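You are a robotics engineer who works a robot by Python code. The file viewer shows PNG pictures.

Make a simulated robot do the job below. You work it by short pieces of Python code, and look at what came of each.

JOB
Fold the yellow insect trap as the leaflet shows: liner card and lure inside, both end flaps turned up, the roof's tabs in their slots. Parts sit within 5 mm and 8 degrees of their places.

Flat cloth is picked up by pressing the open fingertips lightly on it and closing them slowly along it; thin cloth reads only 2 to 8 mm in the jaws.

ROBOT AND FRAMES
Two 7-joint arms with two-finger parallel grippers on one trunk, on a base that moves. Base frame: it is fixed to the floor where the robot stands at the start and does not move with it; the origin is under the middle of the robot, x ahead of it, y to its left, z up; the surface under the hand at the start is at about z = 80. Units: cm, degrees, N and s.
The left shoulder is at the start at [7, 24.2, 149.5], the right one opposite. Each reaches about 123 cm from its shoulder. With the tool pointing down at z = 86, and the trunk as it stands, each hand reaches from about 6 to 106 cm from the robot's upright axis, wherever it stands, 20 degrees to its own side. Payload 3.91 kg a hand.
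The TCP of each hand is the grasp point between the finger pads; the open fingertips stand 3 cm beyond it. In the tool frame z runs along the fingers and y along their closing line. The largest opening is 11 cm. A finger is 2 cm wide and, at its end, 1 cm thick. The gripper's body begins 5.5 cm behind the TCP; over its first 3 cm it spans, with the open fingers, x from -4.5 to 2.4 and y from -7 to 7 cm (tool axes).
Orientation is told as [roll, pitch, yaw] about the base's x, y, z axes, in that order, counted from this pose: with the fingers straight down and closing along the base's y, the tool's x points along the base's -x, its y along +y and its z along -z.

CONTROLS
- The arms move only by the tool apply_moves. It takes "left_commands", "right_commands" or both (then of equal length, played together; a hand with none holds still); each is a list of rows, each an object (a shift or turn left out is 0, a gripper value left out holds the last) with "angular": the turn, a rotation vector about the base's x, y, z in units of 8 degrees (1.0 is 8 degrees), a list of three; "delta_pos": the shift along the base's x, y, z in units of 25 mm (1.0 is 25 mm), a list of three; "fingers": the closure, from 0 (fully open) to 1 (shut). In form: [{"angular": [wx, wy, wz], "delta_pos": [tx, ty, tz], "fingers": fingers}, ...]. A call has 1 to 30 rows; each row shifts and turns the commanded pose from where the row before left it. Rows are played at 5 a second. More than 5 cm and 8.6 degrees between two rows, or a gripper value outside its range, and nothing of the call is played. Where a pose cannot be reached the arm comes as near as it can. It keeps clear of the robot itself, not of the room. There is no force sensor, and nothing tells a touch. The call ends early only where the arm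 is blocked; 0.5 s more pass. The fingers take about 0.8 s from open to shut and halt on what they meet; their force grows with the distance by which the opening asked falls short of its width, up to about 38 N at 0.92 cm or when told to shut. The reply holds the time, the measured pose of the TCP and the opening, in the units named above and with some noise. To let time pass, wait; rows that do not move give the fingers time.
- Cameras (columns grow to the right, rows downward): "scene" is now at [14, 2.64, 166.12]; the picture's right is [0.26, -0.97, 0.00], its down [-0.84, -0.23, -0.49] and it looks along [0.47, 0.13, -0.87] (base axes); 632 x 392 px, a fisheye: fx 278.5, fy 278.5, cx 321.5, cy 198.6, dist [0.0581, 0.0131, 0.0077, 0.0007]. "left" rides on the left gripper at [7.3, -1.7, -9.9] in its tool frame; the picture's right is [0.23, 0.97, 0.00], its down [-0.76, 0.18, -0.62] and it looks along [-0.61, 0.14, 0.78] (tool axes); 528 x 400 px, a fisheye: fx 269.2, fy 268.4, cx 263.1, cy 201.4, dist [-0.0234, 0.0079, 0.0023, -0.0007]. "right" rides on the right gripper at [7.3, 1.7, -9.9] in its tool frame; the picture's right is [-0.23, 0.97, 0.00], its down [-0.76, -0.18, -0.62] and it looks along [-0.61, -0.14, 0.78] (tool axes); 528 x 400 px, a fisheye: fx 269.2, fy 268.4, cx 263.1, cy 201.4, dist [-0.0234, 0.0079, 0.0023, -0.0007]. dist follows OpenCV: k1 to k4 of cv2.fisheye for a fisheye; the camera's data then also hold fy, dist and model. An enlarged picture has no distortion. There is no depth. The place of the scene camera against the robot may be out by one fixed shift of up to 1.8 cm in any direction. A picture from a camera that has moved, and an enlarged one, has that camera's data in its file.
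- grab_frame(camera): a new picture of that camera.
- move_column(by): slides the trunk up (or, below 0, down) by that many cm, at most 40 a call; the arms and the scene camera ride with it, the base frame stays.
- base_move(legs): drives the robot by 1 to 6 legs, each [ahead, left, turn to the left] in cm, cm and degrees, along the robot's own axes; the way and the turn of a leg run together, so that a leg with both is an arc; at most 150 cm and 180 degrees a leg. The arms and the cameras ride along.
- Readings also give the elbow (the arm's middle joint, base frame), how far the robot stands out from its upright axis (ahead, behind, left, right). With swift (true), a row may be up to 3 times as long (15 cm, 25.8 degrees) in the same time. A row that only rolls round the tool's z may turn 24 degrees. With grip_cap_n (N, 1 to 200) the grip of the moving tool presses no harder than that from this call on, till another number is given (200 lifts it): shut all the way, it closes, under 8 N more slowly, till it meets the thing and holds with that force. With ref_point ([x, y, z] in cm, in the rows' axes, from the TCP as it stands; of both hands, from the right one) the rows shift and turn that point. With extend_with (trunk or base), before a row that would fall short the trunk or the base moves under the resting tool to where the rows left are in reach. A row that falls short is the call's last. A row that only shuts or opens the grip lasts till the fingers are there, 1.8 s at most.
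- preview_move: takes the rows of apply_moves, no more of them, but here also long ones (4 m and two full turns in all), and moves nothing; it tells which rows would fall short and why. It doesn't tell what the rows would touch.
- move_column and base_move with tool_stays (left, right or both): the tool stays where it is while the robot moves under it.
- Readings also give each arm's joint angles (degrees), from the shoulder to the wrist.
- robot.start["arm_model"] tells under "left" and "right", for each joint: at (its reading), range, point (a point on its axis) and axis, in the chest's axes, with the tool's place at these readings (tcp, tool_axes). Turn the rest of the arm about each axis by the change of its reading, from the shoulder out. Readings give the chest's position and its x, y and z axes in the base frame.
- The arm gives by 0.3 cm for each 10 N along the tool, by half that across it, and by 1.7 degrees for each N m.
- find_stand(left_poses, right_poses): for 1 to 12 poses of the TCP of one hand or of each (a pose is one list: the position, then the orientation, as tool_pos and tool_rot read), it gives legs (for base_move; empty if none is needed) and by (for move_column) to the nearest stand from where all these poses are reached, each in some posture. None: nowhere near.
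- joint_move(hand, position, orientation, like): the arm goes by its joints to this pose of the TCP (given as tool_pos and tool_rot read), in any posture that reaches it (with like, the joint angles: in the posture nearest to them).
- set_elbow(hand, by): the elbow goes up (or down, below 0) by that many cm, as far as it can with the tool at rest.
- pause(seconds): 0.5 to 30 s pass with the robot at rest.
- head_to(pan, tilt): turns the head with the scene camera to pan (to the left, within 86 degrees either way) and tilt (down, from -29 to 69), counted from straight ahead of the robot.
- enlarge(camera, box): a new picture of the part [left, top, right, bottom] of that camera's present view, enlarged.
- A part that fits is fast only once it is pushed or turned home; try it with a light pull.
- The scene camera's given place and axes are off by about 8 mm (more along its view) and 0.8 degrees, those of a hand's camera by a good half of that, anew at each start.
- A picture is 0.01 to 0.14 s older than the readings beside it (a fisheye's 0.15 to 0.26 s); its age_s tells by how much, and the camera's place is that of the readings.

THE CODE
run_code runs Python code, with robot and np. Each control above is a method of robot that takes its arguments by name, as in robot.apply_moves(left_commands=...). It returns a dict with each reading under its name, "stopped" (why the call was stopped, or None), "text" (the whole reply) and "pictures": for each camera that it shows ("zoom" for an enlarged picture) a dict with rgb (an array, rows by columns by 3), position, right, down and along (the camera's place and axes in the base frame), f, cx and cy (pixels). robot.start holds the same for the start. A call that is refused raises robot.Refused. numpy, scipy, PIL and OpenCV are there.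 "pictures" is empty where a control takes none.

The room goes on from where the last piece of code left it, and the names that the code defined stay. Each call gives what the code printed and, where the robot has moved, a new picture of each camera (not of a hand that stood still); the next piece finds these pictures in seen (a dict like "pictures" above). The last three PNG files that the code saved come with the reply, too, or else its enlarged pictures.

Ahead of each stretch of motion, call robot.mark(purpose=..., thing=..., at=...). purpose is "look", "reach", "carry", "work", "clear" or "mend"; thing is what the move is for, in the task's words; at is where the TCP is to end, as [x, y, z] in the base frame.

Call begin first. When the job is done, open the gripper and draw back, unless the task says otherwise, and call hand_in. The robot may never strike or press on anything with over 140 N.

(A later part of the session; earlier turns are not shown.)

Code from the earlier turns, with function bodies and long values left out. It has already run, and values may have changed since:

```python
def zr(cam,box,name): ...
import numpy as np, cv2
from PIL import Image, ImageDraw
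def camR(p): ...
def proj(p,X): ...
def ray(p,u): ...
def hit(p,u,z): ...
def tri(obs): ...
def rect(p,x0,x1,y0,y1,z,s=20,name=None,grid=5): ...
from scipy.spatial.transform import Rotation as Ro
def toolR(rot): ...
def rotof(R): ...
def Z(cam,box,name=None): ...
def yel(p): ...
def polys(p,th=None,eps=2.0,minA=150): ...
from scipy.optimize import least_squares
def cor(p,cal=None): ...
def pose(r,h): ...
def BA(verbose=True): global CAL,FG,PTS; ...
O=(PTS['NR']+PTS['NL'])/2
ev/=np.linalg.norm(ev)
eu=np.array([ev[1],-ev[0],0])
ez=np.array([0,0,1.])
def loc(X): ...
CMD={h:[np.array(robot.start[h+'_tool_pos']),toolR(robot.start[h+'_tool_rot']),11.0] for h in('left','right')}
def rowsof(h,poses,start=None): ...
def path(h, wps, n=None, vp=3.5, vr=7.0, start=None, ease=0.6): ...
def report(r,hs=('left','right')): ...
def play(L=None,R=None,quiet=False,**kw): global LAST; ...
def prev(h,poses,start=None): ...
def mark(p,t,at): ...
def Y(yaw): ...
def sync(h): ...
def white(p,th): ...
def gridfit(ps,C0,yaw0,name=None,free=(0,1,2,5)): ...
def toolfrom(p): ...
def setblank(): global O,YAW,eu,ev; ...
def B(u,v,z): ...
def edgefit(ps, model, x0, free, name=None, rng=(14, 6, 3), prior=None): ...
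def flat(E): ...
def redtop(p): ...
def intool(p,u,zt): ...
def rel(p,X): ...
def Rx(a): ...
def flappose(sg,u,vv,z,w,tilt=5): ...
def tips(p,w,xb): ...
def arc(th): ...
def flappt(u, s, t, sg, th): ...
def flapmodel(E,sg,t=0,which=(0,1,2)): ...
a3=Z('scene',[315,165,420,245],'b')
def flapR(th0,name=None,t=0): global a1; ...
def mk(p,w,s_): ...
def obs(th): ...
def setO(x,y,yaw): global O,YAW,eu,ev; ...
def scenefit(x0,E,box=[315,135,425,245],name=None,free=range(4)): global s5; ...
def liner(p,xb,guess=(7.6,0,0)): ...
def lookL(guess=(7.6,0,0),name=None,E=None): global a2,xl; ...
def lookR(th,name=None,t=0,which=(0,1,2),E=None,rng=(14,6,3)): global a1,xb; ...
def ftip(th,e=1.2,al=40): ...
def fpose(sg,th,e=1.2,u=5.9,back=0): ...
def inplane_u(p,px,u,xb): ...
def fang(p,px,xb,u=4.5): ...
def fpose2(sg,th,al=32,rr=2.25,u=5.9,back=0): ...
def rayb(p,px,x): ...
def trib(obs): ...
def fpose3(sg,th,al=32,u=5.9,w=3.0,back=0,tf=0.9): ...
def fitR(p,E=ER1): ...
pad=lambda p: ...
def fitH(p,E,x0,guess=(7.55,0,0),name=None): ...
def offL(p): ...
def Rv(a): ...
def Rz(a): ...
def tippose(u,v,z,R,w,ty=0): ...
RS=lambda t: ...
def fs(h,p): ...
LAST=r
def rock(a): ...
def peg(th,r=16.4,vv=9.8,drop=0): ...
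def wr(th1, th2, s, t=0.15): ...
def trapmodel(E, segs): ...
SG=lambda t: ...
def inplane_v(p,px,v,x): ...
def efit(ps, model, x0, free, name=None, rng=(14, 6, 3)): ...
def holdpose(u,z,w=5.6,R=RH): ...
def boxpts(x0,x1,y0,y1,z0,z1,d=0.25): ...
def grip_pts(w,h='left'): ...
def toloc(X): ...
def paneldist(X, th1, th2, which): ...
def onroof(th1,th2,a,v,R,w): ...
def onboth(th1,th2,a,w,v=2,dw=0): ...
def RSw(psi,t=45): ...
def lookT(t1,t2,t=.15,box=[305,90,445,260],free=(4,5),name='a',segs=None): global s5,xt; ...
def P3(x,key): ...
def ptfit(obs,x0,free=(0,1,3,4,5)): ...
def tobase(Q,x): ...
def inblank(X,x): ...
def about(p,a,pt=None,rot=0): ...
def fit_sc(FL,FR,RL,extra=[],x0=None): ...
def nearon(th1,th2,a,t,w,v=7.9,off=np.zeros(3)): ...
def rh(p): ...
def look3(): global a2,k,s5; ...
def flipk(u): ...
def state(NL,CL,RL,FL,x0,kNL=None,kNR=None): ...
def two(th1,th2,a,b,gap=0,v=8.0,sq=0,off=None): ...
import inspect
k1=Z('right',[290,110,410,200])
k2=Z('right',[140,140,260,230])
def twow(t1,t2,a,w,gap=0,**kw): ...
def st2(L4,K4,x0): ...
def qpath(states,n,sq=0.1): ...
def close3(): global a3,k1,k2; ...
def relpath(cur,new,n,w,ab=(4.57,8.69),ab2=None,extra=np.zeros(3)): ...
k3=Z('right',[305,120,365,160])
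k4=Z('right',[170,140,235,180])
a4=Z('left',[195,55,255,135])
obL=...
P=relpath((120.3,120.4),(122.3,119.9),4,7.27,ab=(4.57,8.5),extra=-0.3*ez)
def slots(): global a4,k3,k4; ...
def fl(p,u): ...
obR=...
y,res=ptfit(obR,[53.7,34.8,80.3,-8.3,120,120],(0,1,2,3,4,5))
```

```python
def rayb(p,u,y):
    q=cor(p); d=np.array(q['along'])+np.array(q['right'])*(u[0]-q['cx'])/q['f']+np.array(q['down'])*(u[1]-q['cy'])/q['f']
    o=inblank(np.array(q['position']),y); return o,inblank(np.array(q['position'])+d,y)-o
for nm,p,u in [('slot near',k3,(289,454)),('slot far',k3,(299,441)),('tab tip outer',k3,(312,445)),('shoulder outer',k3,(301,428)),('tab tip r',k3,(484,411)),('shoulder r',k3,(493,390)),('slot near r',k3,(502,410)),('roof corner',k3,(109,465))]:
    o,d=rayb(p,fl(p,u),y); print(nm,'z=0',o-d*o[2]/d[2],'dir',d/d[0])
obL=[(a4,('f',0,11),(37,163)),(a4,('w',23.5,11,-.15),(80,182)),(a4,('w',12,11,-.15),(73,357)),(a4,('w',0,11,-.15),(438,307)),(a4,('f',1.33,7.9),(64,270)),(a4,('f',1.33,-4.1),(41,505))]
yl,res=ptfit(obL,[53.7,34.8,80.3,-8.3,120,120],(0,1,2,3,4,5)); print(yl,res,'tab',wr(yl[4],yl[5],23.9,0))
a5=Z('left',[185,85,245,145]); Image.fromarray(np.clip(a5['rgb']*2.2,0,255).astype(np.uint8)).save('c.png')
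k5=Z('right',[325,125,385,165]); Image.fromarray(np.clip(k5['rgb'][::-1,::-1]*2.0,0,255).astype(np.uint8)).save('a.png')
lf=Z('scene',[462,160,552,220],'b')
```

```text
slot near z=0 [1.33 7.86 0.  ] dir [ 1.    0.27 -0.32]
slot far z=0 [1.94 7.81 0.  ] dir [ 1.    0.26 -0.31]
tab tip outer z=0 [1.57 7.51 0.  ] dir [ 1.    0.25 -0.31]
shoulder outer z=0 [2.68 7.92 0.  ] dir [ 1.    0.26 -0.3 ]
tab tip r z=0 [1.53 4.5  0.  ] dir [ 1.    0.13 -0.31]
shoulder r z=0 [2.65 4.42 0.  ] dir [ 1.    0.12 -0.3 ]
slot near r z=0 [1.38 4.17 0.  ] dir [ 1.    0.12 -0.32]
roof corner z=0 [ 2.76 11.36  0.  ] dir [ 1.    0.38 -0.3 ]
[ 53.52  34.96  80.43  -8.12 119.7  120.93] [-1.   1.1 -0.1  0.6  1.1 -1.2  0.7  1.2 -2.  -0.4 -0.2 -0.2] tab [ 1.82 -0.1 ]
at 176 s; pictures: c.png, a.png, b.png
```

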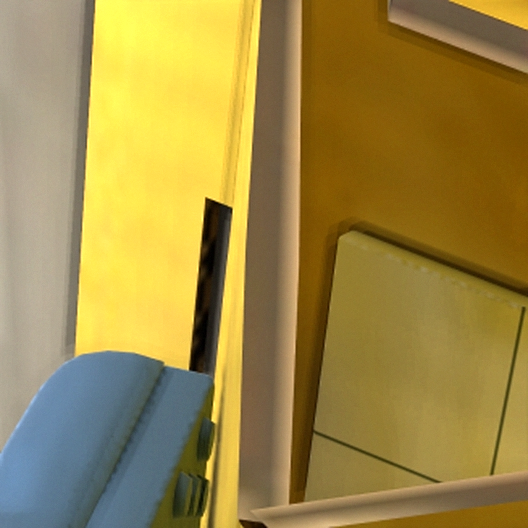

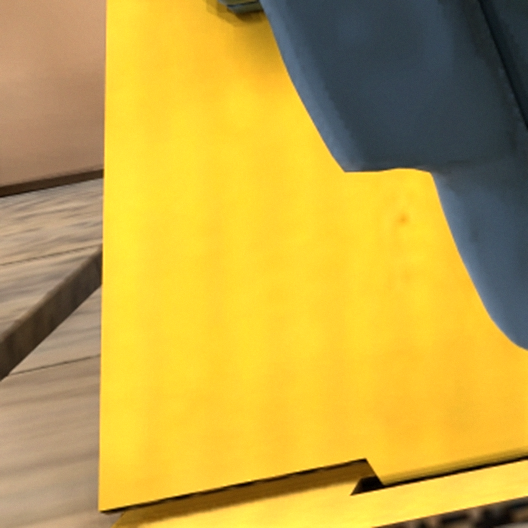

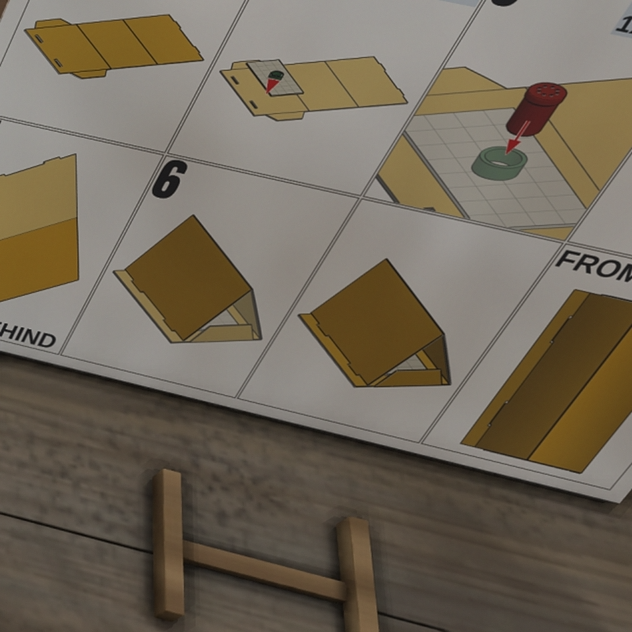

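```python
c=CMD['left']; R=c[1]
P=[[c[0]+0.2*ez,R,c[2]],[c[0]+0.4*ez,R,c[2]],[c[0]+0.5*ez-0.05*R[:,1],R,7.7],[c[0]+0.55*ez-0.12*R[:,1],R,8.1],[c[0]+0.55*ez-0.12*R[:,1],R,8.1]]
mark('clear','insect trap',P[-1][0])
play(L=P); slots()
```

```text
left [64.07 41.73 87.67] [-22.2  -0.4 -98. ] w 8.1 | err [-0.2   0.05  0.02] [-0.35  0.1  -0.05] j [ 70.  34. -95. 102.  90. -88. -30.] elb [ 51.  85. 117.]
t 177.5 stopped None
at 178 s; pictures: scene, left, a.png, b.png, c.png
```

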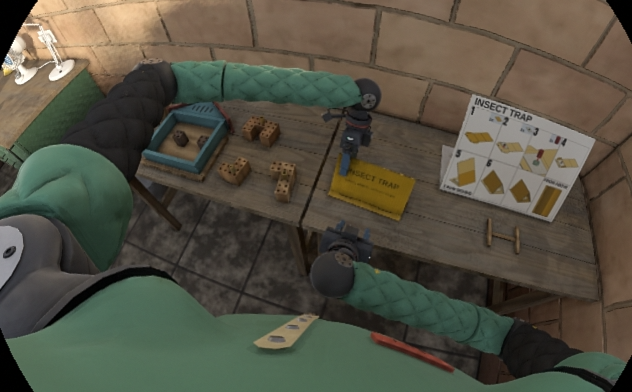

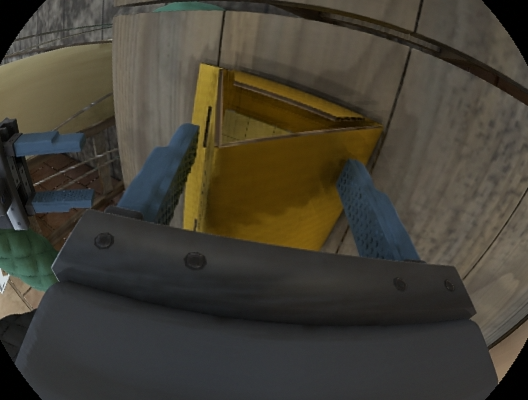

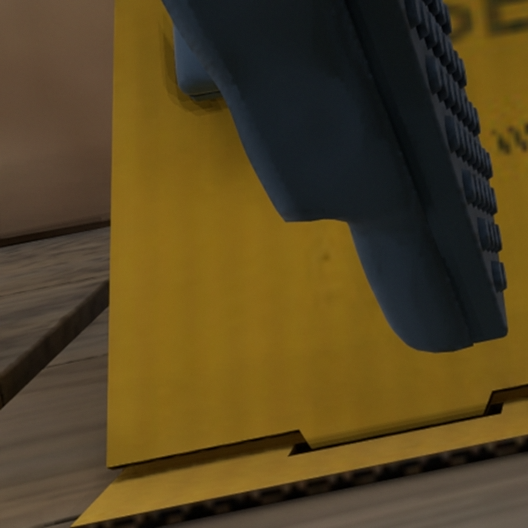

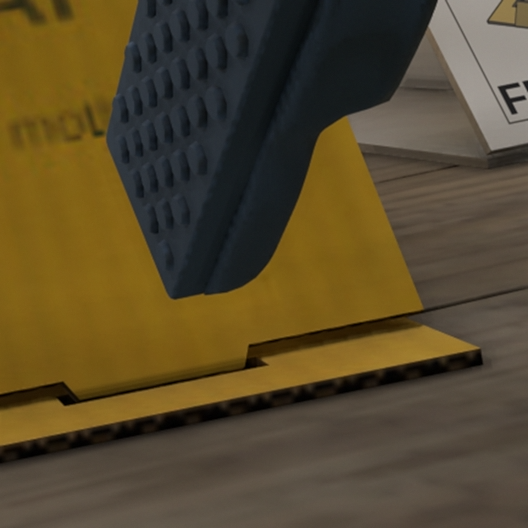

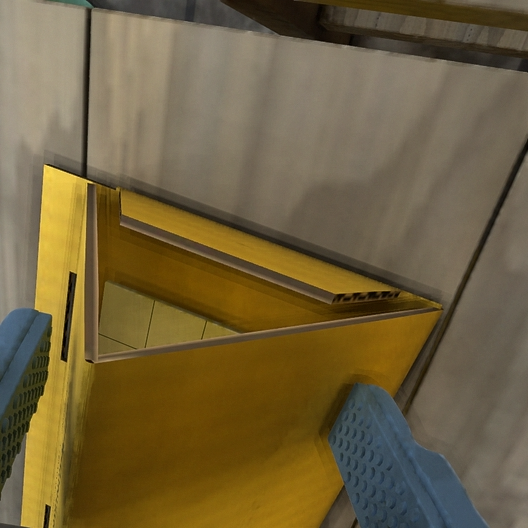

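```python
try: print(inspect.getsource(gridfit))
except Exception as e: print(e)
obL=[(a4,('f',0,11),(44,164)),(a4,('w',23.5,11,-.15),(88,183)),(a4,('w',12,11,-.15),(84,360)),(a4,('w',0,11,-.15),(443,309)),(a4,('f',1.33,7.9),(70,271)),(a4,('f',1.33,4.1),(61,360)),(a4,('f',1.33,-4.1),(45,505))]
yl,res=ptfit(obL,[53.7,34.8,80.3,-8.3,120,120],(0,1,2,3,4,5)); print(yl,res,'tab',wr(yl[4],yl[5],23.9,0))
for nm,u in [('liner corner',(106,281)),('g1',(156,300)),('g2',(207,319)),('g1b',(144,348)),('edge',(99,334))]:
    o,d=rayb(a4,u,yl); print(nm,o+d*(0.25-o[2])/d[2])
print('cam',o)
a5=Z('left',[205,85,300,160]); Image.fromarray(np.clip(a5['rgb']*2.2,0,255).astype(np.uint8)).save('c.png')
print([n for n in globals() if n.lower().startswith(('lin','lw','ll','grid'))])
```

```text
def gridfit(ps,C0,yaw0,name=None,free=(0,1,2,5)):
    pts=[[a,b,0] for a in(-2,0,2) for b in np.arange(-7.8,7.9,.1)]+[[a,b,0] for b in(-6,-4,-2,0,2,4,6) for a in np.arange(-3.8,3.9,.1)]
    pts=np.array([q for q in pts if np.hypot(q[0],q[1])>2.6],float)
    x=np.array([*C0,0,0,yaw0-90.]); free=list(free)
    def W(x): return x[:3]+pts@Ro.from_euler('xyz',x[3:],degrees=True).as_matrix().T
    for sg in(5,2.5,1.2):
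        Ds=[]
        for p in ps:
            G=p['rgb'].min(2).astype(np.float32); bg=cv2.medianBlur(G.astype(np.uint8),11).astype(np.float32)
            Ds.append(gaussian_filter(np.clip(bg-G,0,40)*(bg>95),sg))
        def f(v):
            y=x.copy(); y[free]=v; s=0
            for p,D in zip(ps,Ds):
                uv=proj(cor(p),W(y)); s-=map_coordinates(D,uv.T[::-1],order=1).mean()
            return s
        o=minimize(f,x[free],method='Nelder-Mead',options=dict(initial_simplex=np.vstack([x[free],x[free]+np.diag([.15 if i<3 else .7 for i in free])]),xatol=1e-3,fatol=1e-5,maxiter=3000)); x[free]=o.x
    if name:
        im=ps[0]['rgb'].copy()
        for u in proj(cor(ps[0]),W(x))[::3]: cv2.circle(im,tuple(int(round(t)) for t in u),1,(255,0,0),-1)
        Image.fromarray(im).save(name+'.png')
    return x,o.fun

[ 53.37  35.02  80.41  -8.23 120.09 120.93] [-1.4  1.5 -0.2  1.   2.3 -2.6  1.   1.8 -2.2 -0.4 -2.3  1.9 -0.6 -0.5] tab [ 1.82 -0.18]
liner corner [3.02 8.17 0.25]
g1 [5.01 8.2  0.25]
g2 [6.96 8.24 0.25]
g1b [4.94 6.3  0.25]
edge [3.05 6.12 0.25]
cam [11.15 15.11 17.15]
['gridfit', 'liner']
at 178 s; pictures: c.png
```

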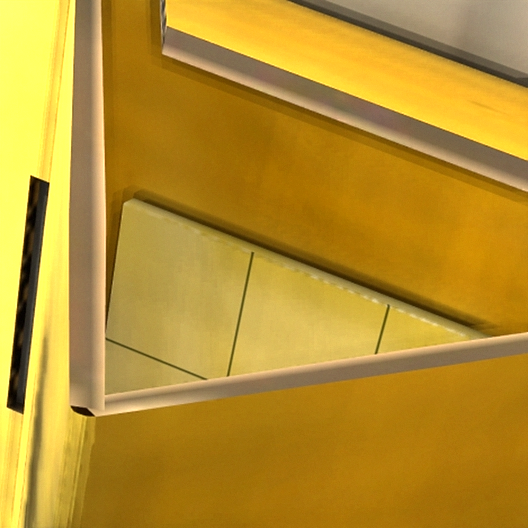

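```python
kk1=Z('right',[290,110,410,200]); kk2=Z('right',[140,140,260,230]); kk=Z('right',[140,30,400,230])
# picture at t=164
ob=[(kk1,('f',0,11),flipk((152,455))),(kk2,('f',0,-11),flipk((440,420))),(kk1,('f',1.33,7.9),flipk((302,404))),(kk1,('f',1.33,4.1),flipk((451,375))),(kk2,('f',1.33,-4.1),flipk((141,460))),(kk2,('f',1.33,-7.9),flipk((287,431)))]
y,res=ptfit(ob,[53.7,34.9,80.1,-8,130,80],(0,1,2,3)); print(y,res)
for nm,p,u,z in [('NL bottom',kk1,(306,384),0),('NL top',kk1,(305,375),.25),('NR bottom',kk2,(260,412),0),('NR top',kk2,(259,403),.25)]:
    o,d=rayb(p,flipk(u),y); print(nm,o+d*(z-o[2])/d[2])
# picture at t=162
ob=[(kk,('f',0,11),flipk((69,291))),(kk,('f',0,-11),flipk((469,205))),(kk,('f',1.33,7.9),flipk((138,265))),(kk,('f',1.33,-7.9),flipk((406,211)))]
y,res=ptfit(ob,[52.3,34.9,80.1,-6,130,80],(0,1,2,3)); print(y,res)
for nm,p,u,z in [('NL bottom',kk,(141,251),0),('NR bottom',kk,(393,202),0)]:
    o,d=rayb(p,flipk(u),y); print(nm,o+d*(z-o[2])/d[2])
a6=Z('left',[190,55,300,165]); Image.fromarray(np.clip(a6['rgb']*2.0,0,255).astype(np.uint8)).resize((1056,1056),Image.BICUBIC).save('c.png')
lf=Z('scene',[484,126,524,166],'b')
print(liner)
```

```text
[ 53.78  34.93  80.08  -8.01 130.    80.  ] [-0.7  1.4  1.5  0.9  1.7 -1.6 -1.1 -0.   1.7 -1.1 -3.2  0.3]
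NL bottom [ 3.03  8.12 -0.  ]
NL top [3.   8.1  0.25]
NR bottom [ 3.35 -7.9   0.  ]
NR top [ 3.31 -7.9   0.25]
[ 52.46  35.03  80.05  -7.07 130.    80.  ] [-0.5  1.2  0.9 -0.4  0.9 -1.7 -1.3  0.8]
NL bottom [4.01 8.24 0.  ]
NR bottom [ 3.45 -7.88 -0.  ]
<function liner at 0x7f20d9d13560>
at 178 s; pictures: c.png, b.png
```

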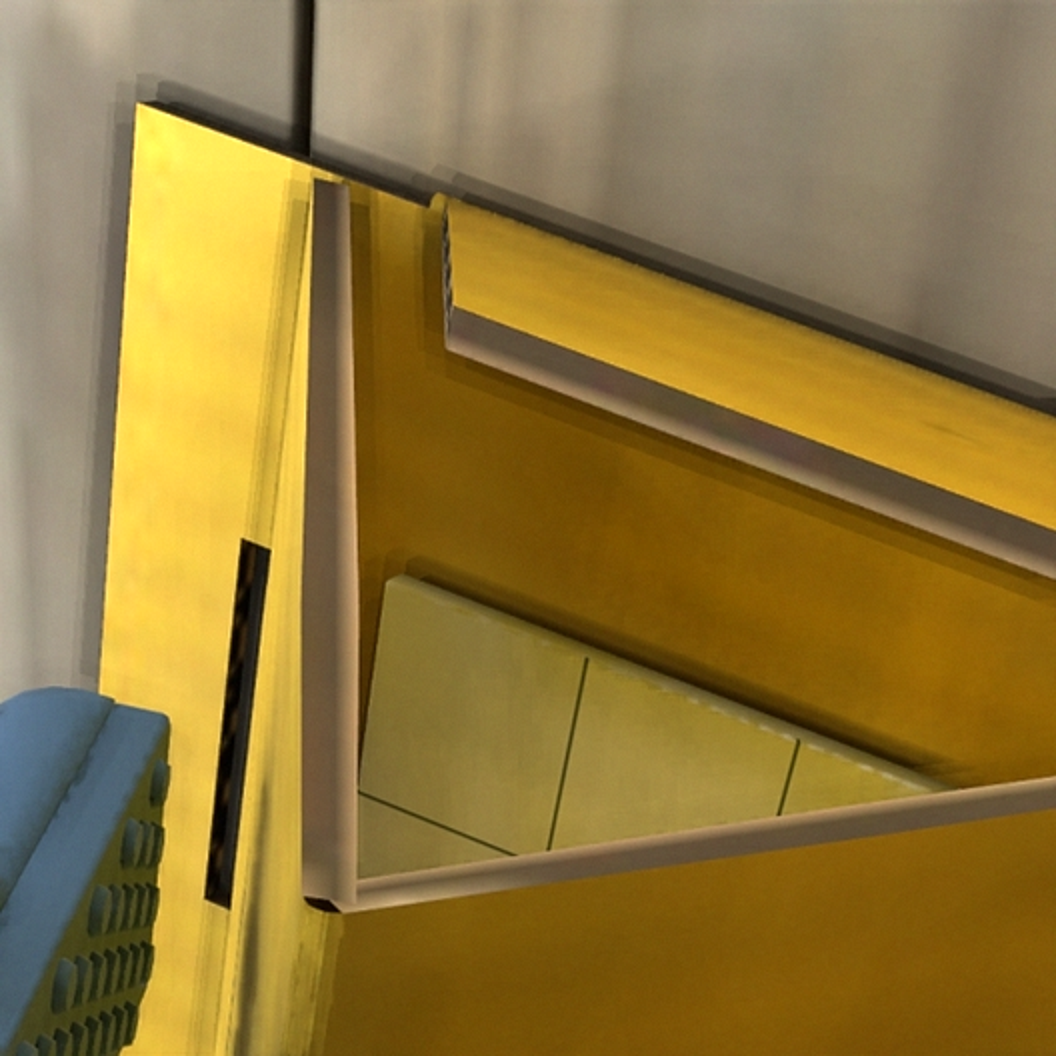

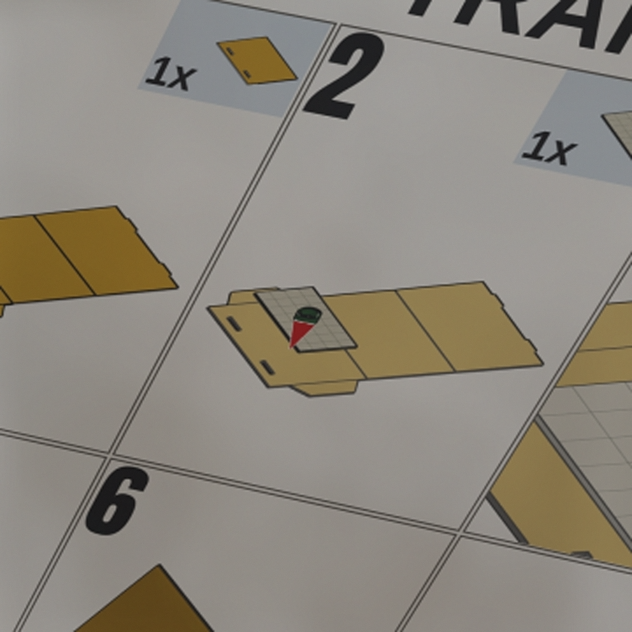

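```python
l3=Z('scene',[517,140,561,184],'a'); l4=Z('scene',[543,146,583,186],'b')
```

```text
at 178 s; pictures: a.png, b.png
```

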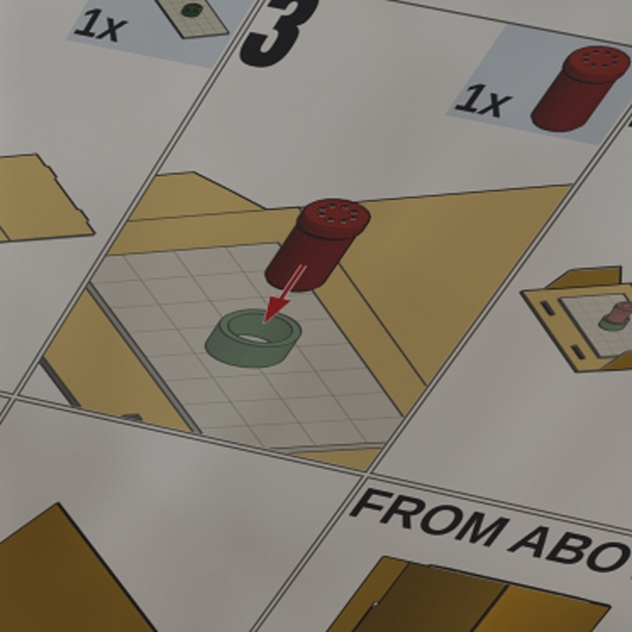

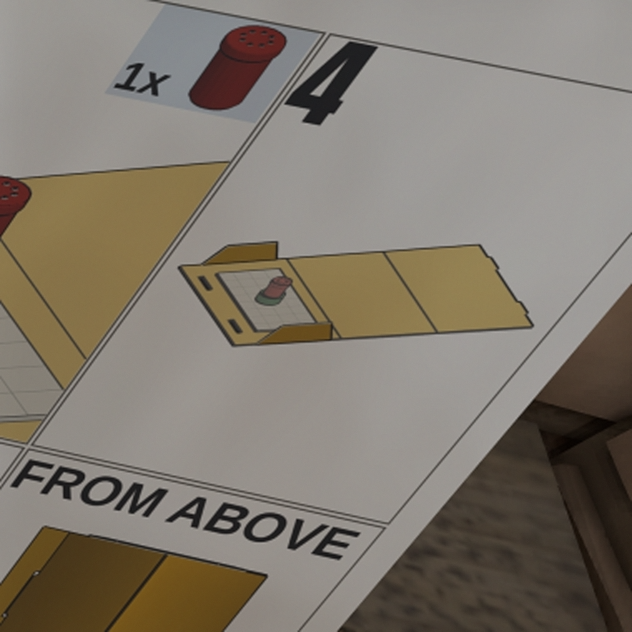

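```python
for j in robot.start['arm_model']['left']['joints'] if 'joints' in robot.start['arm_model']['left'] else []: print(j)
print(robot.start['arm_model']['left'].keys())
for nm,u,v in [('flap top outer near',(120,215),11.3),('flap top inner near',(119,224),11.0),('flap top outer far',(336,294),11.3),('flap top inner far',(332,303),11.0),('flap foot near',(119,188),11.3)]:
    o,d=rayb(a4,u,yl); print(nm,o+d*(v-o[1])/d[1])
s6=Z('scene',[255,95,400,240],'a')
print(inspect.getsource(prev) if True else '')
print(Rx(10)@(-ez),ev)
```

```text
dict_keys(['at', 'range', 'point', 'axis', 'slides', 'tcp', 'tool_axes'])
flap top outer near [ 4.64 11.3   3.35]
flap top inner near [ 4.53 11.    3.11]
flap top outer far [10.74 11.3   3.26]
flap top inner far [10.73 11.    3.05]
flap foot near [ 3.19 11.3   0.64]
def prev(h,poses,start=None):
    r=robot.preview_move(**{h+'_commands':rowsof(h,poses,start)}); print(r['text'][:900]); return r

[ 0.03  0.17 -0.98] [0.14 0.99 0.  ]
at 178 s; pictures: a.png
```

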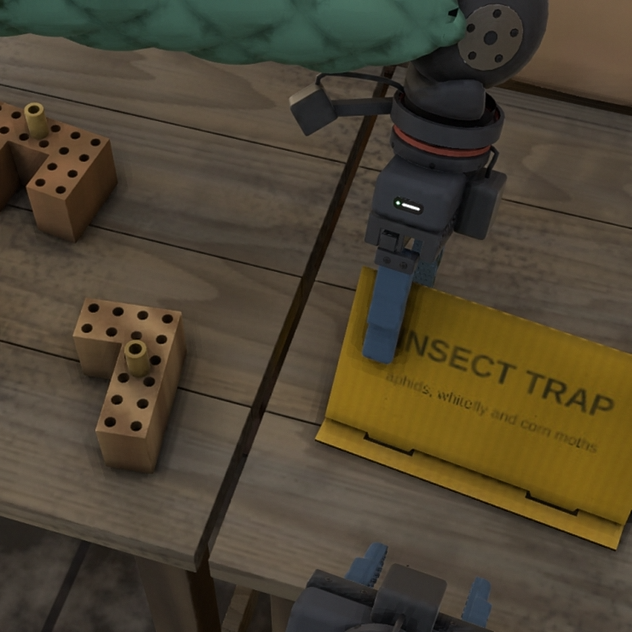

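```python
s7=Z('scene',[305,105,385,185]); im=np.clip(s7['rgb']*1.8,0,255).astype(np.uint8).copy()
P,R=pose(LAST,'left')[:2]; w=LAST['left_width']
def drawbox(im,p,P,R,xs,ys,zs,col):
    C=np.array([[x,y,z] for x in xs for y in ys for z in zs],float); U=proj(cor(p),P+C@R.T)
    for i in range(8):
        for j in range(i):
            if (C[i]!=C[j]).sum()==1: cv2.line(im,tuple(int(t) for t in U[i]),tuple(int(t) for t in U[j]),col,1)
drawbox(im,s7,P,R,(-1,1),(-w/2-1,-w/2),(3,-5.5),(255,0,0)); drawbox(im,s7,P,R,(-2.4,2.4),(-7,7),(-5.5,-8.5),(0,255,0)); drawbox(im,s7,P,R,(-4.5,-2.4),(-2,2),(-8,-12),(0,255,255)); drawbox(im,s7,P,R,(6.3,9.5),(-3.2,-.2),(-9,-12.3),(255,255,0))
Image.fromarray(im).save('a.png')
a7=Z('left',[0,90,130,240]); im=np.clip(a7['rgb']*1.8,0,255).astype(np.uint8).copy()
Image.fromarray(im).save('b.png')
P,R=pose(LAST,'right')[:2]; w=LAST['right_width']
s8=Z('scene',[305,205,385,285]); im=np.clip(s8['rgb']*1.8,0,255).astype(np.uint8).copy()
drawbox(im,s8,P,R,(-1,1),(-w/2-1,-w/2),(3,-5.5),(255,0,0)); drawbox(im,s8,P,R,(-2.4,2.4),(-7,7),(-5.5,-8.5),(0,255,0)); drawbox(im,s8,P,R,(-4.5,-2.4),(-2,2),(-8,-12),(0,255,255))
Image.fromarray(im).save('c.png')
print(robot.start['arm_model']['left']['range'])
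```

```text
[[-66.0, 170.0], [-23.0, 147.0], [-147.0, 147.0], [2.0, 144.0], [-164.0, 164.0], [-115.0, 115.0], [-172.0, 172.0]]
at 178 s; pictures: a.png, b.png, c.png
```

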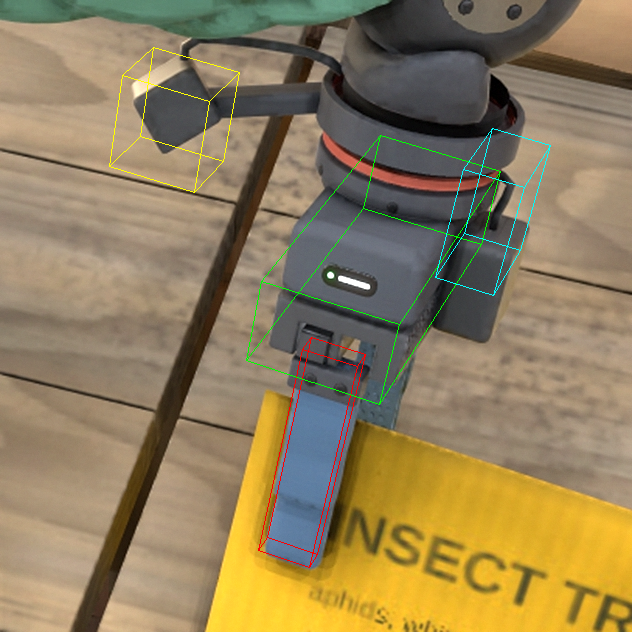

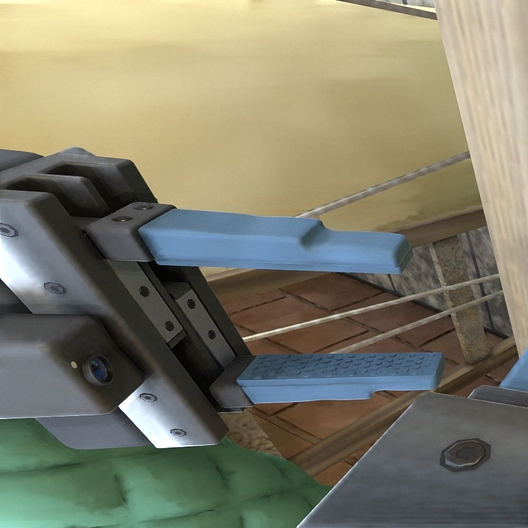

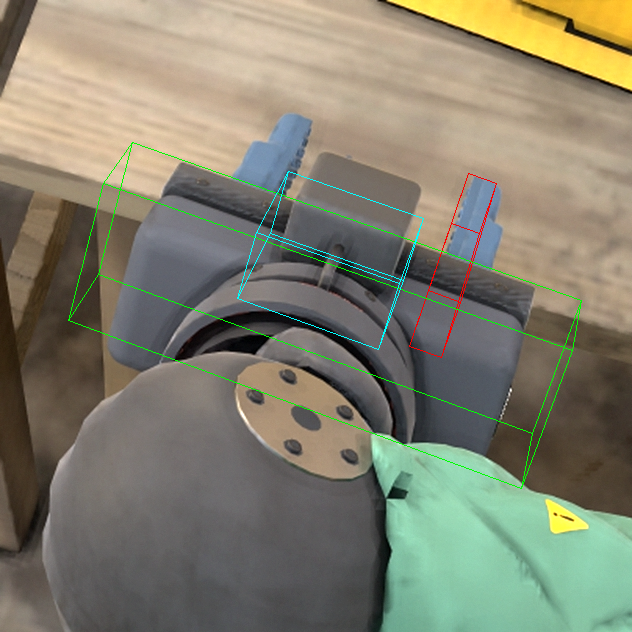

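```python
for nm,u,z in [('U top r',(110,140),86),('U top near',(62,203),86),('U foot',(75,240),80),('U peg',(35,108),88.3),('L top far r',(184,314),86),('L foot far r',(185,350),80),('L top near r',(138,435),86)]:
    q=cor(s6); d=np.array(q['along'])+np.array(q['right'])*(u[0]-q['cx'])/q['f']+np.array(q['down'])*(u[1]-q['cy'])/q['f']; X=np.array(q['position'])+d*(z-q['position'][2])/d[2]; print(nm,X,inblank(X,yl))
setO(53.5,34.95,-8.2)
xs=np.array([*O,YAW,120,120.5])
def handpts(w):
    pts=[]
    def box(xs,ys,zs,st=.35):
        g=[np.linspace(a,b,max(2,int(abs(b-a)/st)+1)) for a,b in(xs,ys,zs)]; G=np.stack(np.meshgrid(*g),-1).reshape(-1,3)
        m=np.zeros(len(G),bool)
        for i,(a,b) in enumerate((xs,ys,zs)): m|=np.isclose(G[:,i],a)|np.isclose(G[:,i],b)
        return G[m]
    D={}
    for s,n in((-1,'near'),(1,'far')):
        D[n]=np.vstack([box((-1,1),(s*w/2,s*(w/2+1)),(3,1)),box((-1,1),(s*w/2,s*(w/2+1.7)),(1,-4.2)),box((-1.3,1.3),(s*(w/2-.1),s*(w/2+1.9)),(-4.2,-5.5))])
    D['body']=np.vstack([box((-2.3,2.3),(-6.5,6.5),(-5.5,-12)),box((-4.5,-2.3),(-1.8,1.8),(-5.5,-11))]); D['cam']=box((6,9.3),(-3.2,-.2),(-9.3,-12.5))
    return D
def trapdist(Q):
    out=[]
    for s0,s1 in((0,12),(12,23.5)):
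        A=wr(120,120.5,s0+1e-6,0); Bq=wr(120,120.5,s1,0); e=(Bq-A)/np.linalg.norm(Bq-A); d=Q[:,[0,2]]-A; a=d@e; n=d@[-e[1],e[0]]
        g=np.c_[np.maximum(-a,a-(s1-s0)),abs(n)-.15,abs(Q[:,1])-11]; out.append(np.linalg.norm(np.maximum(g,0),axis=1)+np.minimum(g.max(1),0))
    g=np.c_[abs(Q[:,0]-7.65)-(4.6-np.clip(Q[:,2],0,2.85)*.55),abs(Q[:,1]-11)-.15,abs(Q[:,2]-1.3)-1.55]; out.append(np.linalg.norm(np.maximum(g,0),axis=1)+np.minimum(g.max(1),0))
    return np.array([o.min() for o in out]+[Q[:,2].min()])
def clear(p):
    return {n:trapdist(inblank2(p[0]+G@p[1].T)).round(2) for n,G in handpts(p[2]).items()}
def inblank2(X): return (X-O)@np.c_[eu,ev,ez]
def RI(phi): return Rx(phi-90)@Y(YAW-90)
def poke(uin,vc,zc,w,back=0,phi=39):
    R=RI(phi); return [B(uin,vc,O[2]+zc)-R@np.array([1,-w/2,3+back]),R,w]
pp=pose(LAST,'left'); print('now',clear([pp[0],pp[1],8.1]))
print('in',clear(poke(8.6,6.95,.3,5.2))); print('end',clear(poke(9.1,6.95,.3,4.7)))
c=CMD['left']; pre=poke(8.6,6.95,.6,5.3,back=8)
wps=[[c[0]+0.7*ez+1.2*ev,c[1],9.0],[c[0]+1.3*ez+4.5*ev,Rx(-6)@c[1],9.0],[c[0]+1.5*ez+7*ev,Rx(-22)@Rv(-7)@c[1],8.0],pre]
P=path('left',wps,vp=2.0,vr=7)
for p in P:
    cl=clear(p); print(inblank2(p[0]).round(1),round(p[2],1),{n:(v[:3].min(),v[3]) for n,v in cl.items()})
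r=prev('left',P+[poke(8.6,6.95,.6,5.3,back=b) for b in(6,4,2,0)])
```

```text
U top r [73.44 66.7  86.  ] [15.33 34.23  5.59]
U top near [66.52 68.03 86.  ] [ 8.3  34.55  5.59]
U foot [67.94 68.6  80.  ] [ 9.61 35.32 -0.41]
U peg [73.02 72.21 88.3 ] [14.13 39.62  7.89]
L top far r [59.16 56.19 86.  ] [ 2.7  21.78  5.59]
L foot far r [60.1  56.94 80.  ] [ 3.52 22.67 -0.41]
L top near r [49.05 56.14 86.  ] [-7.3  20.28  5.59]
now {'near': array([1.13, 0.42, 3.66, 6.12]), 'far': array([0.16, 6.74, 2.19, 2.68]), 'body': array([3.42, 3.52, 9.22, 9.99]), 'cam': array([ 7.91,  8.  , 13.7 , 15.99])}
in {'near': array([0.72, 0.84, 0.47, 0.3 ]), 'far': array([0.25, 6.66, 3.15, 0.3 ]), 'body': array([0.48, 0.48, 3.63, 4.64]), 'cam': array([8.66, 9.23, 8.61, 1.59])}
end {'near': array([0.29, 1.23, 0.47, 0.3 ]), 'far': array([0.25, 6.66, 3.15, 0.3 ]), 'body': array([0.48, 0.48, 3.63, 4.64]), 'cam': array([8.66, 9.3 , 8.61, 1.59])}
[9.7 9.  7.9] 8.7 {'near': (np.float64(0.8), np.float64(6.75)), 'far': (np.float64(0.79), np.float64(3.09)), 'body': (np.float64(3.99), np.float64(10.53)), 'cam': (np.float64(8.76), np.float64(16.57))}
[ 9.7 10.4  8.3] 9.0 {'near': (np.float64(1.14), np.float64(7.19)), 'far': (np.float64(1.08), np.float64(3.42)), 'body': (np.float64(4.36), np.float64(10.87)), 'cam': (np.float64(9.81), np.float64(16.69))}
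[ 9.7 12.2  8.6] 9.0 {'near': (np.float64(1.34), np.float64(7.43)), 'far': (np.float64(1.3), np.float64(3.67)), 'body': (np.float64(4.76), np.float64(11.03)), 'cam': (np.float64(11.3), np.float64(16.44))}
[ 9.7 13.7  8.7] 8.7 {'near': (np.float64(1.88), np.float64(7.26)), 'far': (np.float64(1.79), np.float64(3.97)), 'body': (np.float64(5.21), np.float64(11.18)), 'cam': (np.float64(12.68), np.float64(15.65))}
[ 9.6 14.9  8.8] 8.3 {'near': (np.float64(2.61), np.float64(6.96)), 'far': (np.float64(2.5), np.float64(4.35)), 'body': (np.float64(5.86), np.float64(11.31)), 'cam': (np.float64(14.03), np.float64(14.51))}
[ 9.8 15.2  8.8] 7.7 {'near': (np.float64(2.47), np.float64(6.63)), 'far': (np.float64(2.77), np.float64(4.72)), 'body': (np.float64(6.42), np.float64(11.3)), 'cam': (np.float64(14.6), np.float64(13.16))}
[10.1 15.2  8.8] 7.1 {'near': (np.float64(2.1), np.float64(6.32)), 'far': (np.float64(3.0), np.float64(5.04)), 'body': (np.float64(6.85), np.float64(11.15)), 'cam': (np.float64(14.85), np.float64(11.71))}
[10.4 15.2  8.7] 6.5 {'near': (np.float64(1.8), np.float64(6.07)), 'far': (np.float64(3.27), np.float64(5.29)), 'body': (np.float64(7.17), np.float64(10.89)), 'cam': (np.float64(14.99), np.float64(10.23))}
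[10.7 15.1  8.6] 6.0 {'near': (np.float64(1.52), np.float64(5.87)), 'far': (np.float64(3.51), np.float64(5.47)), 'body': (np.float64(7.35), np.float64(10.56)), 'cam': (np.float64(15.02), np.float64(8.86))}
[11.  15.   8.4] 5.6 {'near': (np.float64(1.43), np.float64(5.73)), 'far': (np.float64(3.64), np.float64(5.58)), 'body': (np.float64(7.43), np.float64(10.23)), 'cam': (np.float64(14.97), np.float64(7.72))}
[11.2 14.9  8.3] 5.3 {'near': (np.float64(1.04), np.float64(5.63)), 'far': (np.float64(3.69), np.float64(5.63)), 'body': (np.float64(7.44), np.float64(9.97)), 'cam': (np.float64(14.87), np.float64(6.92))}
every row is in reach
at 178 s; pictures: scene
```

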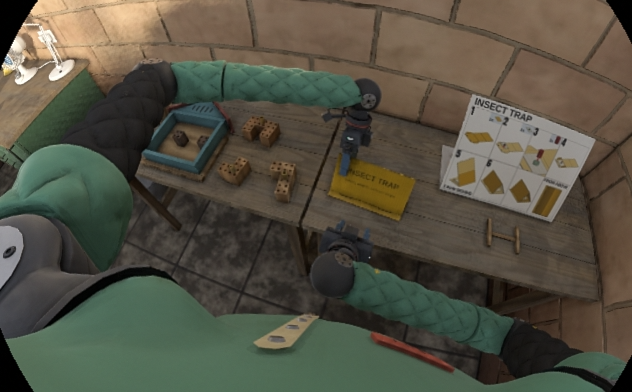

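```python
pre=poke(8.4,6.95,.6,5.45,back=8)
wps[-1]=pre
P=path('left',wps,vp=2.0,vr=6)
mark('mend','liner card that slipped inside the trap',pre[0])
play(L=P)
a8=Z('left',[130,110,400,330]); Image.fromarray(np.clip(a8['rgb'][::1,::1]*1.7,0,255).astype(np.uint8)).save('a.png')
s5=Z('scene',[280,110,440,270],'b'); k=Z('right',[140,30,440,230]); Image.fromarray(k['rgb'][::-1,::-1]).save('c.png')
```

```text
left [66.2  48.07 88.48] [ -0.6 -51.1 -97.8] w 5.4 | err [-0.43 -0.01 -0.12] [-0.05  0.39 -0.07] j [ 51.  53. -76. 105. 110. -50. -68.] elb [ 35.  99. 112.]
t 180.9 stopped None
at 181 s; pictures: scene, left, a.png, b.png, c.png
```

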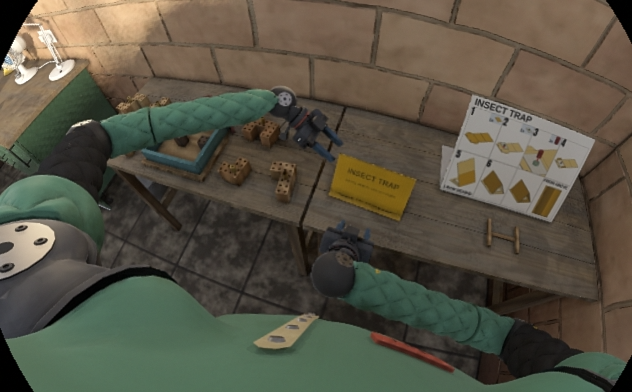

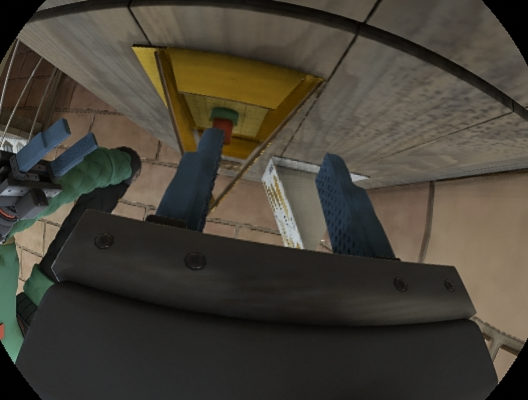

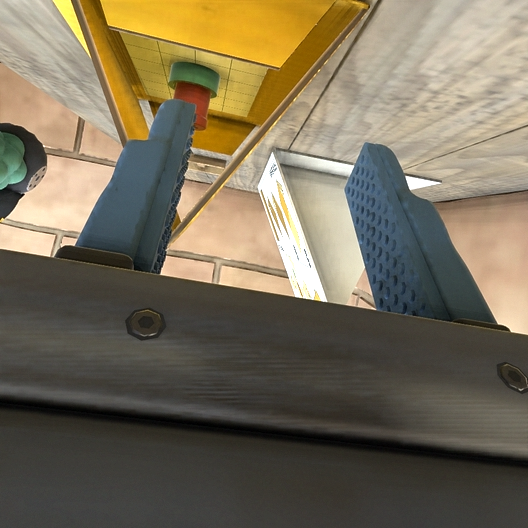

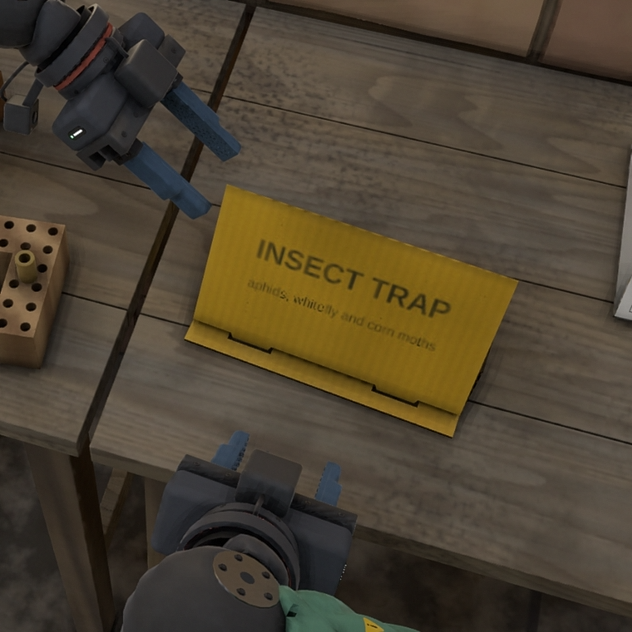

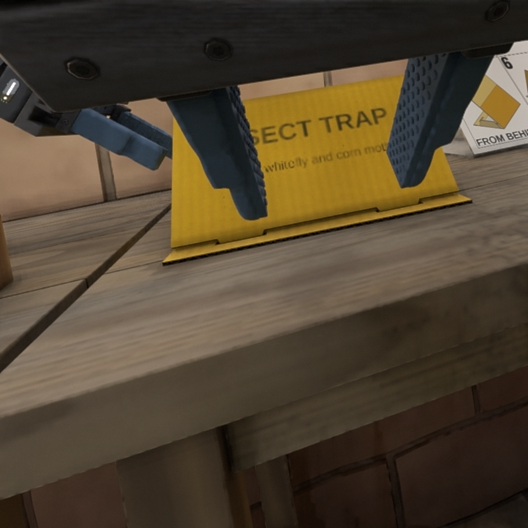

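```python
def avgtool(h='left',n=8):
    Ps=[];Rs=[]
    for i in range(n):
        P,R=toolfrom(Z(h,[250,190,270,210])); Ps.append(P);Rs.append(R)
    return np.mean(Ps,0),Ro.from_matrix(np.array(Rs)).mean().as_matrix(),np.std(Ps,0)
P,R,sd=avgtool(); print(P-CMD['left'][0],sd,np.degrees(Ro.from_matrix(R@CMD['left'][1].T).as_rotvec()))
def big(p,name,g=1.7,flip=True):
    im=np.clip(p['rgb']*g,0,255).astype(np.uint8); im=im[::-1,::-1] if flip else im
    Image.fromarray(im).resize((im.shape[1]*2,im.shape[0]*2),Image.BICUBIC).save(name+'.png')
def ub(p,u): return (p['rgb'].shape[1]-1-(u[0]-.5)/2,p['rgb'].shape[0]-1-(u[1]-.5)/2)
b1=Z('left',[125,30,335,220]); big(b1,'a',1.5)
b2=Z('left',[175,75,285,165]); big(b2,'b',1.9)
```

```text
[-0.28  0.13 -0.03] [0. 0. 0.] [-0.05  0.35 -0.05]
at 181 s; pictures: a.png, b.png
```

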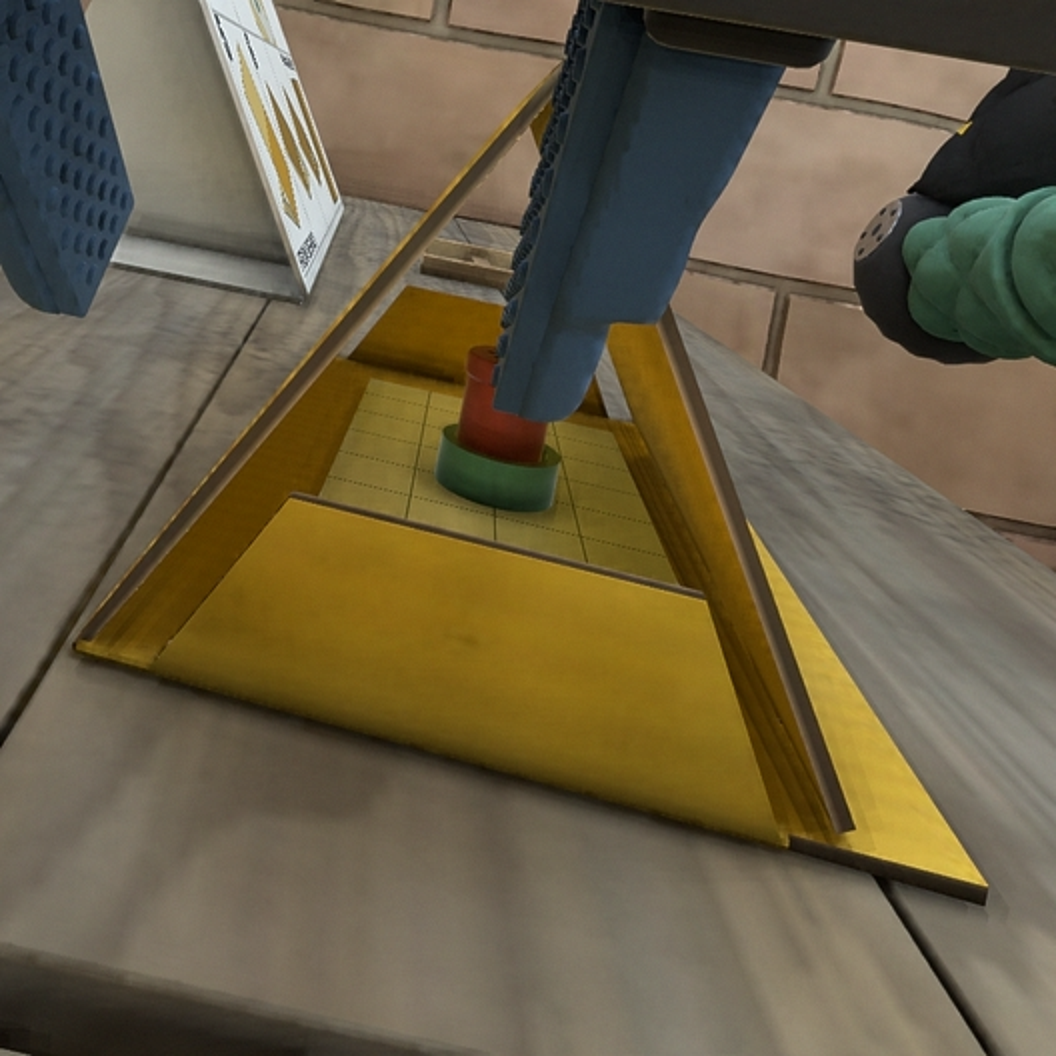

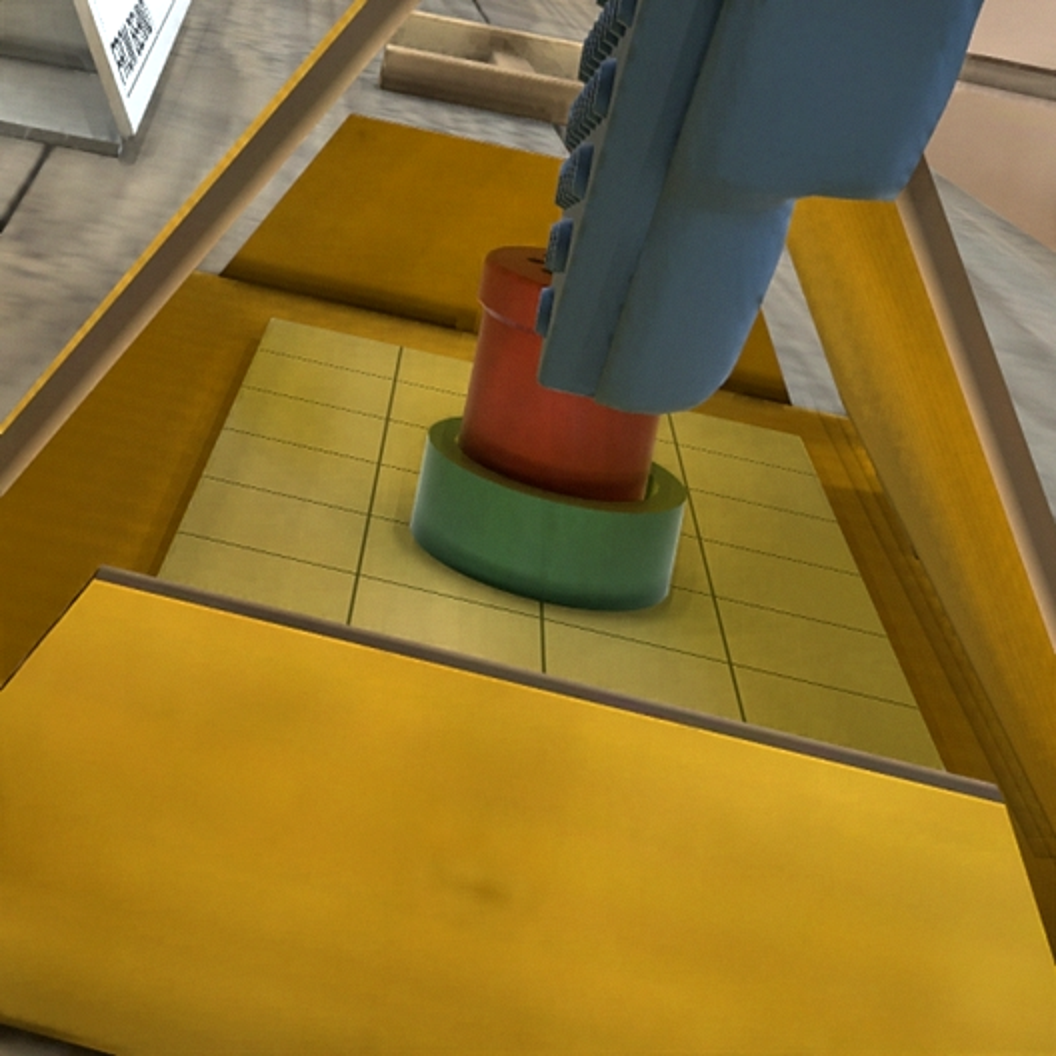

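```python
def fitin(obs,x0):
    def f(v):
        y=np.r_[v[:4],120,120.5,v[4:6]]; return np.concatenate([proj(cor(p),tobase(Q,y))[0]-ub(p,u) for p,Q,u in obs]+[np.array(v[4:6])*0.7])
    o=least_squares(f,x0); v=o.x; return np.r_[v[:4],120,120.5,v[4:6]],o.fun.round(1)
def fitliner(obs,y,z=.3):
    def f(v):
        c,s=np.cos(np.radians(v[2])),np.sin(np.radians(v[2]))
        return np.concatenate([proj(cor(p),tobase([v[0]+c*a-s*b,v[1]+s*a+c*b,z],y))[0]-ub(p,u) for p,(a,b),u in obs])
    o=least_squares(f,[7.3,0,0]); return o.x,o.fun.round(1)
fe=wr(120,120.5,23.5,0)
obs=[(b1,(0,11,0),(987,885)),(b1,(0,11,-.3),(985,905)),(b1,(13.6,11,-.15),(80,647)),(b1,(fe[0],11,fe[1]),(847,831)),(b2,(13.34,-11,0),(193,272)),
     (b2,(10.7,11.15,2.85),(95,579)),(b2,(4.5,11.15,2.85),(1005,803)),(b2,(12.2,-10.85,0),(219,275)),(b2,(3.0,-10.85,0),(791,403)),(b2,(10.7,-10.85,2.85),(350,114)),(b1,(7.6,11,10.45),(560,62))]
yi,res=fitin(obs,[53.5,34.95,80.3,-8.2,0,0]); print(yi,res)
lo=[(b2,(4,-8),(272,318)),(b2,(-4,-8),(800,435)),(b2,(2,-8),(402,346)),(b2,(2,2),(357,575)),(b2,(-2,2),(728,662)),(b2,(0,2),(542,617)),(b2,(4,2),(178,533)),(b2,(-4,2),(917,706))]
for z in(.2,.25,.3): print(z,fitliner(lo,yi,z))
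P,R=toolfrom(b1); w=LAST['left_width']
for s in(-1,1): print('tip lower edge',inblank(P+R@np.array([1,s*w/2,3]),yi))
print('cmd',inblank2(CMD['left'][0]+CMD['left'][1]@np.array([1,-w/2,3])))
for nm,p,u in[('pad tip lower corner',b2,(540,385)),('far pad lower',b1,(84,316)),('far pad upper',b1,(133,195))]:
    q=cor(p); uu=ub(p,u); d=np.array(q['along'])+np.array(q['right'])*(uu[0]-q['cx'])/q['f']+np.array(q['down'])*(uu[1]-q['cy'])/q['f']; o=(np.array(q['position'])-P)@R; d=d@R
    print(nm,'z=3:',o+d*(3-o[2])/d[2],'y=w/2:',o+d*((-1 if p is b2 else 1)*w/2-o[1])/d[1])
```

```text
[ 53.31  34.91  80.31  -8.74 120.   120.5    0.3    0.32] [ -1.8   3.7  -0.8   3.3  -0.2   3.5  -1.    4.3  11.3   5.3   2.4  -5.2   5.   -3.6  -8.3  -1.4  -2.1   0.8  -2.7  -7.  -10.6   6.    0.2   0.2]
0.2 (array([7.11, 0.05, 0.99]), array([ 0.1, -0.8, -0.3,  0. ,  0.5, -0.9,  0. ,  0.3,  0. ,  0.7,  0.8, -0. ,  0.3,  0.2, -1.3,  0.4]))
0.25 (array([7.12, 0.18, 0.97]), array([ 0.4, -0.1, -0.9,  0.4,  0.6, -0.3,  0.5,  0.6, -0.5,  0.7,  0.8,  0.1,  1.3,  0.5, -2.4,  0.3]))
0.3 (array([7.13, 0.32, 0.96]), array([ 0.8,  0.5, -1.6,  0.9,  0.8,  0.3,  1. ,  0.8, -1.1,  0.7,  0.7,  0.3,  2.2,  0.9, -3.5,  0.2]))
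tip lower edge [ 8.14 13.43  5.58]
tip lower edge [13.54 13.48  5.58]
cmd [ 8.42 13.17  5.63]
pad tip lower corner z=3: [ 1.06 -2.84  3.  ] y=w/2: [ 2.21 -2.7   0.47]
far pad lower z=3: [1.03 2.73 3.  ] y=w/2: [1.07 2.7  2.91]
far pad upper z=3: [-1.    2.78  3.  ] y=w/2: [-0.87  2.7   2.8 ]
at 181 s; pictures: none, as the robot has not moved
```

```python
COR=0.28*eu-0.26*ev+0.05*ez
def pk(*a,**k):
    p=poke(*a,**k); p[0]=p[0]+COR; return p
P=path('left',[pk(8.4,6.95,.65,5.45,back=6),pk(8.4,6.95,.65,5.45)],n=8)
mark('mend','liner card that slipped inside the trap',P[-1][0])
play(L=P)
b3=Z('left',[100,60,400,280]); big(b3,'a',1.6)
s5=Z('scene',[290,125,400,235],'b'); k6=Z('right',[330,60,440,170]); Image.fromarray(k6['rgb'][::-1,::-1]).save('c.png')
P,R=toolfrom(b3); print(P-CMD['left'][0],inblank(P+R@np.array([1,-2.72,3]),yi))
```

```text
left [65.63 41.5  83.7 ] [ -0.6 -51.1 -97.8] w 5.4 | err [-0.36 -0.13  0.03] [-0.05  0.39 -0.07] j [ 50.  47. -79. 102. 106. -46. -65.] elb [ 38.  95. 108.]
t 183.3 stopped None
[-0.32  0.04 -0.07] [8.45 6.84 0.65]
at 183 s; pictures: scene, left, a.png, b.png, c.png
```

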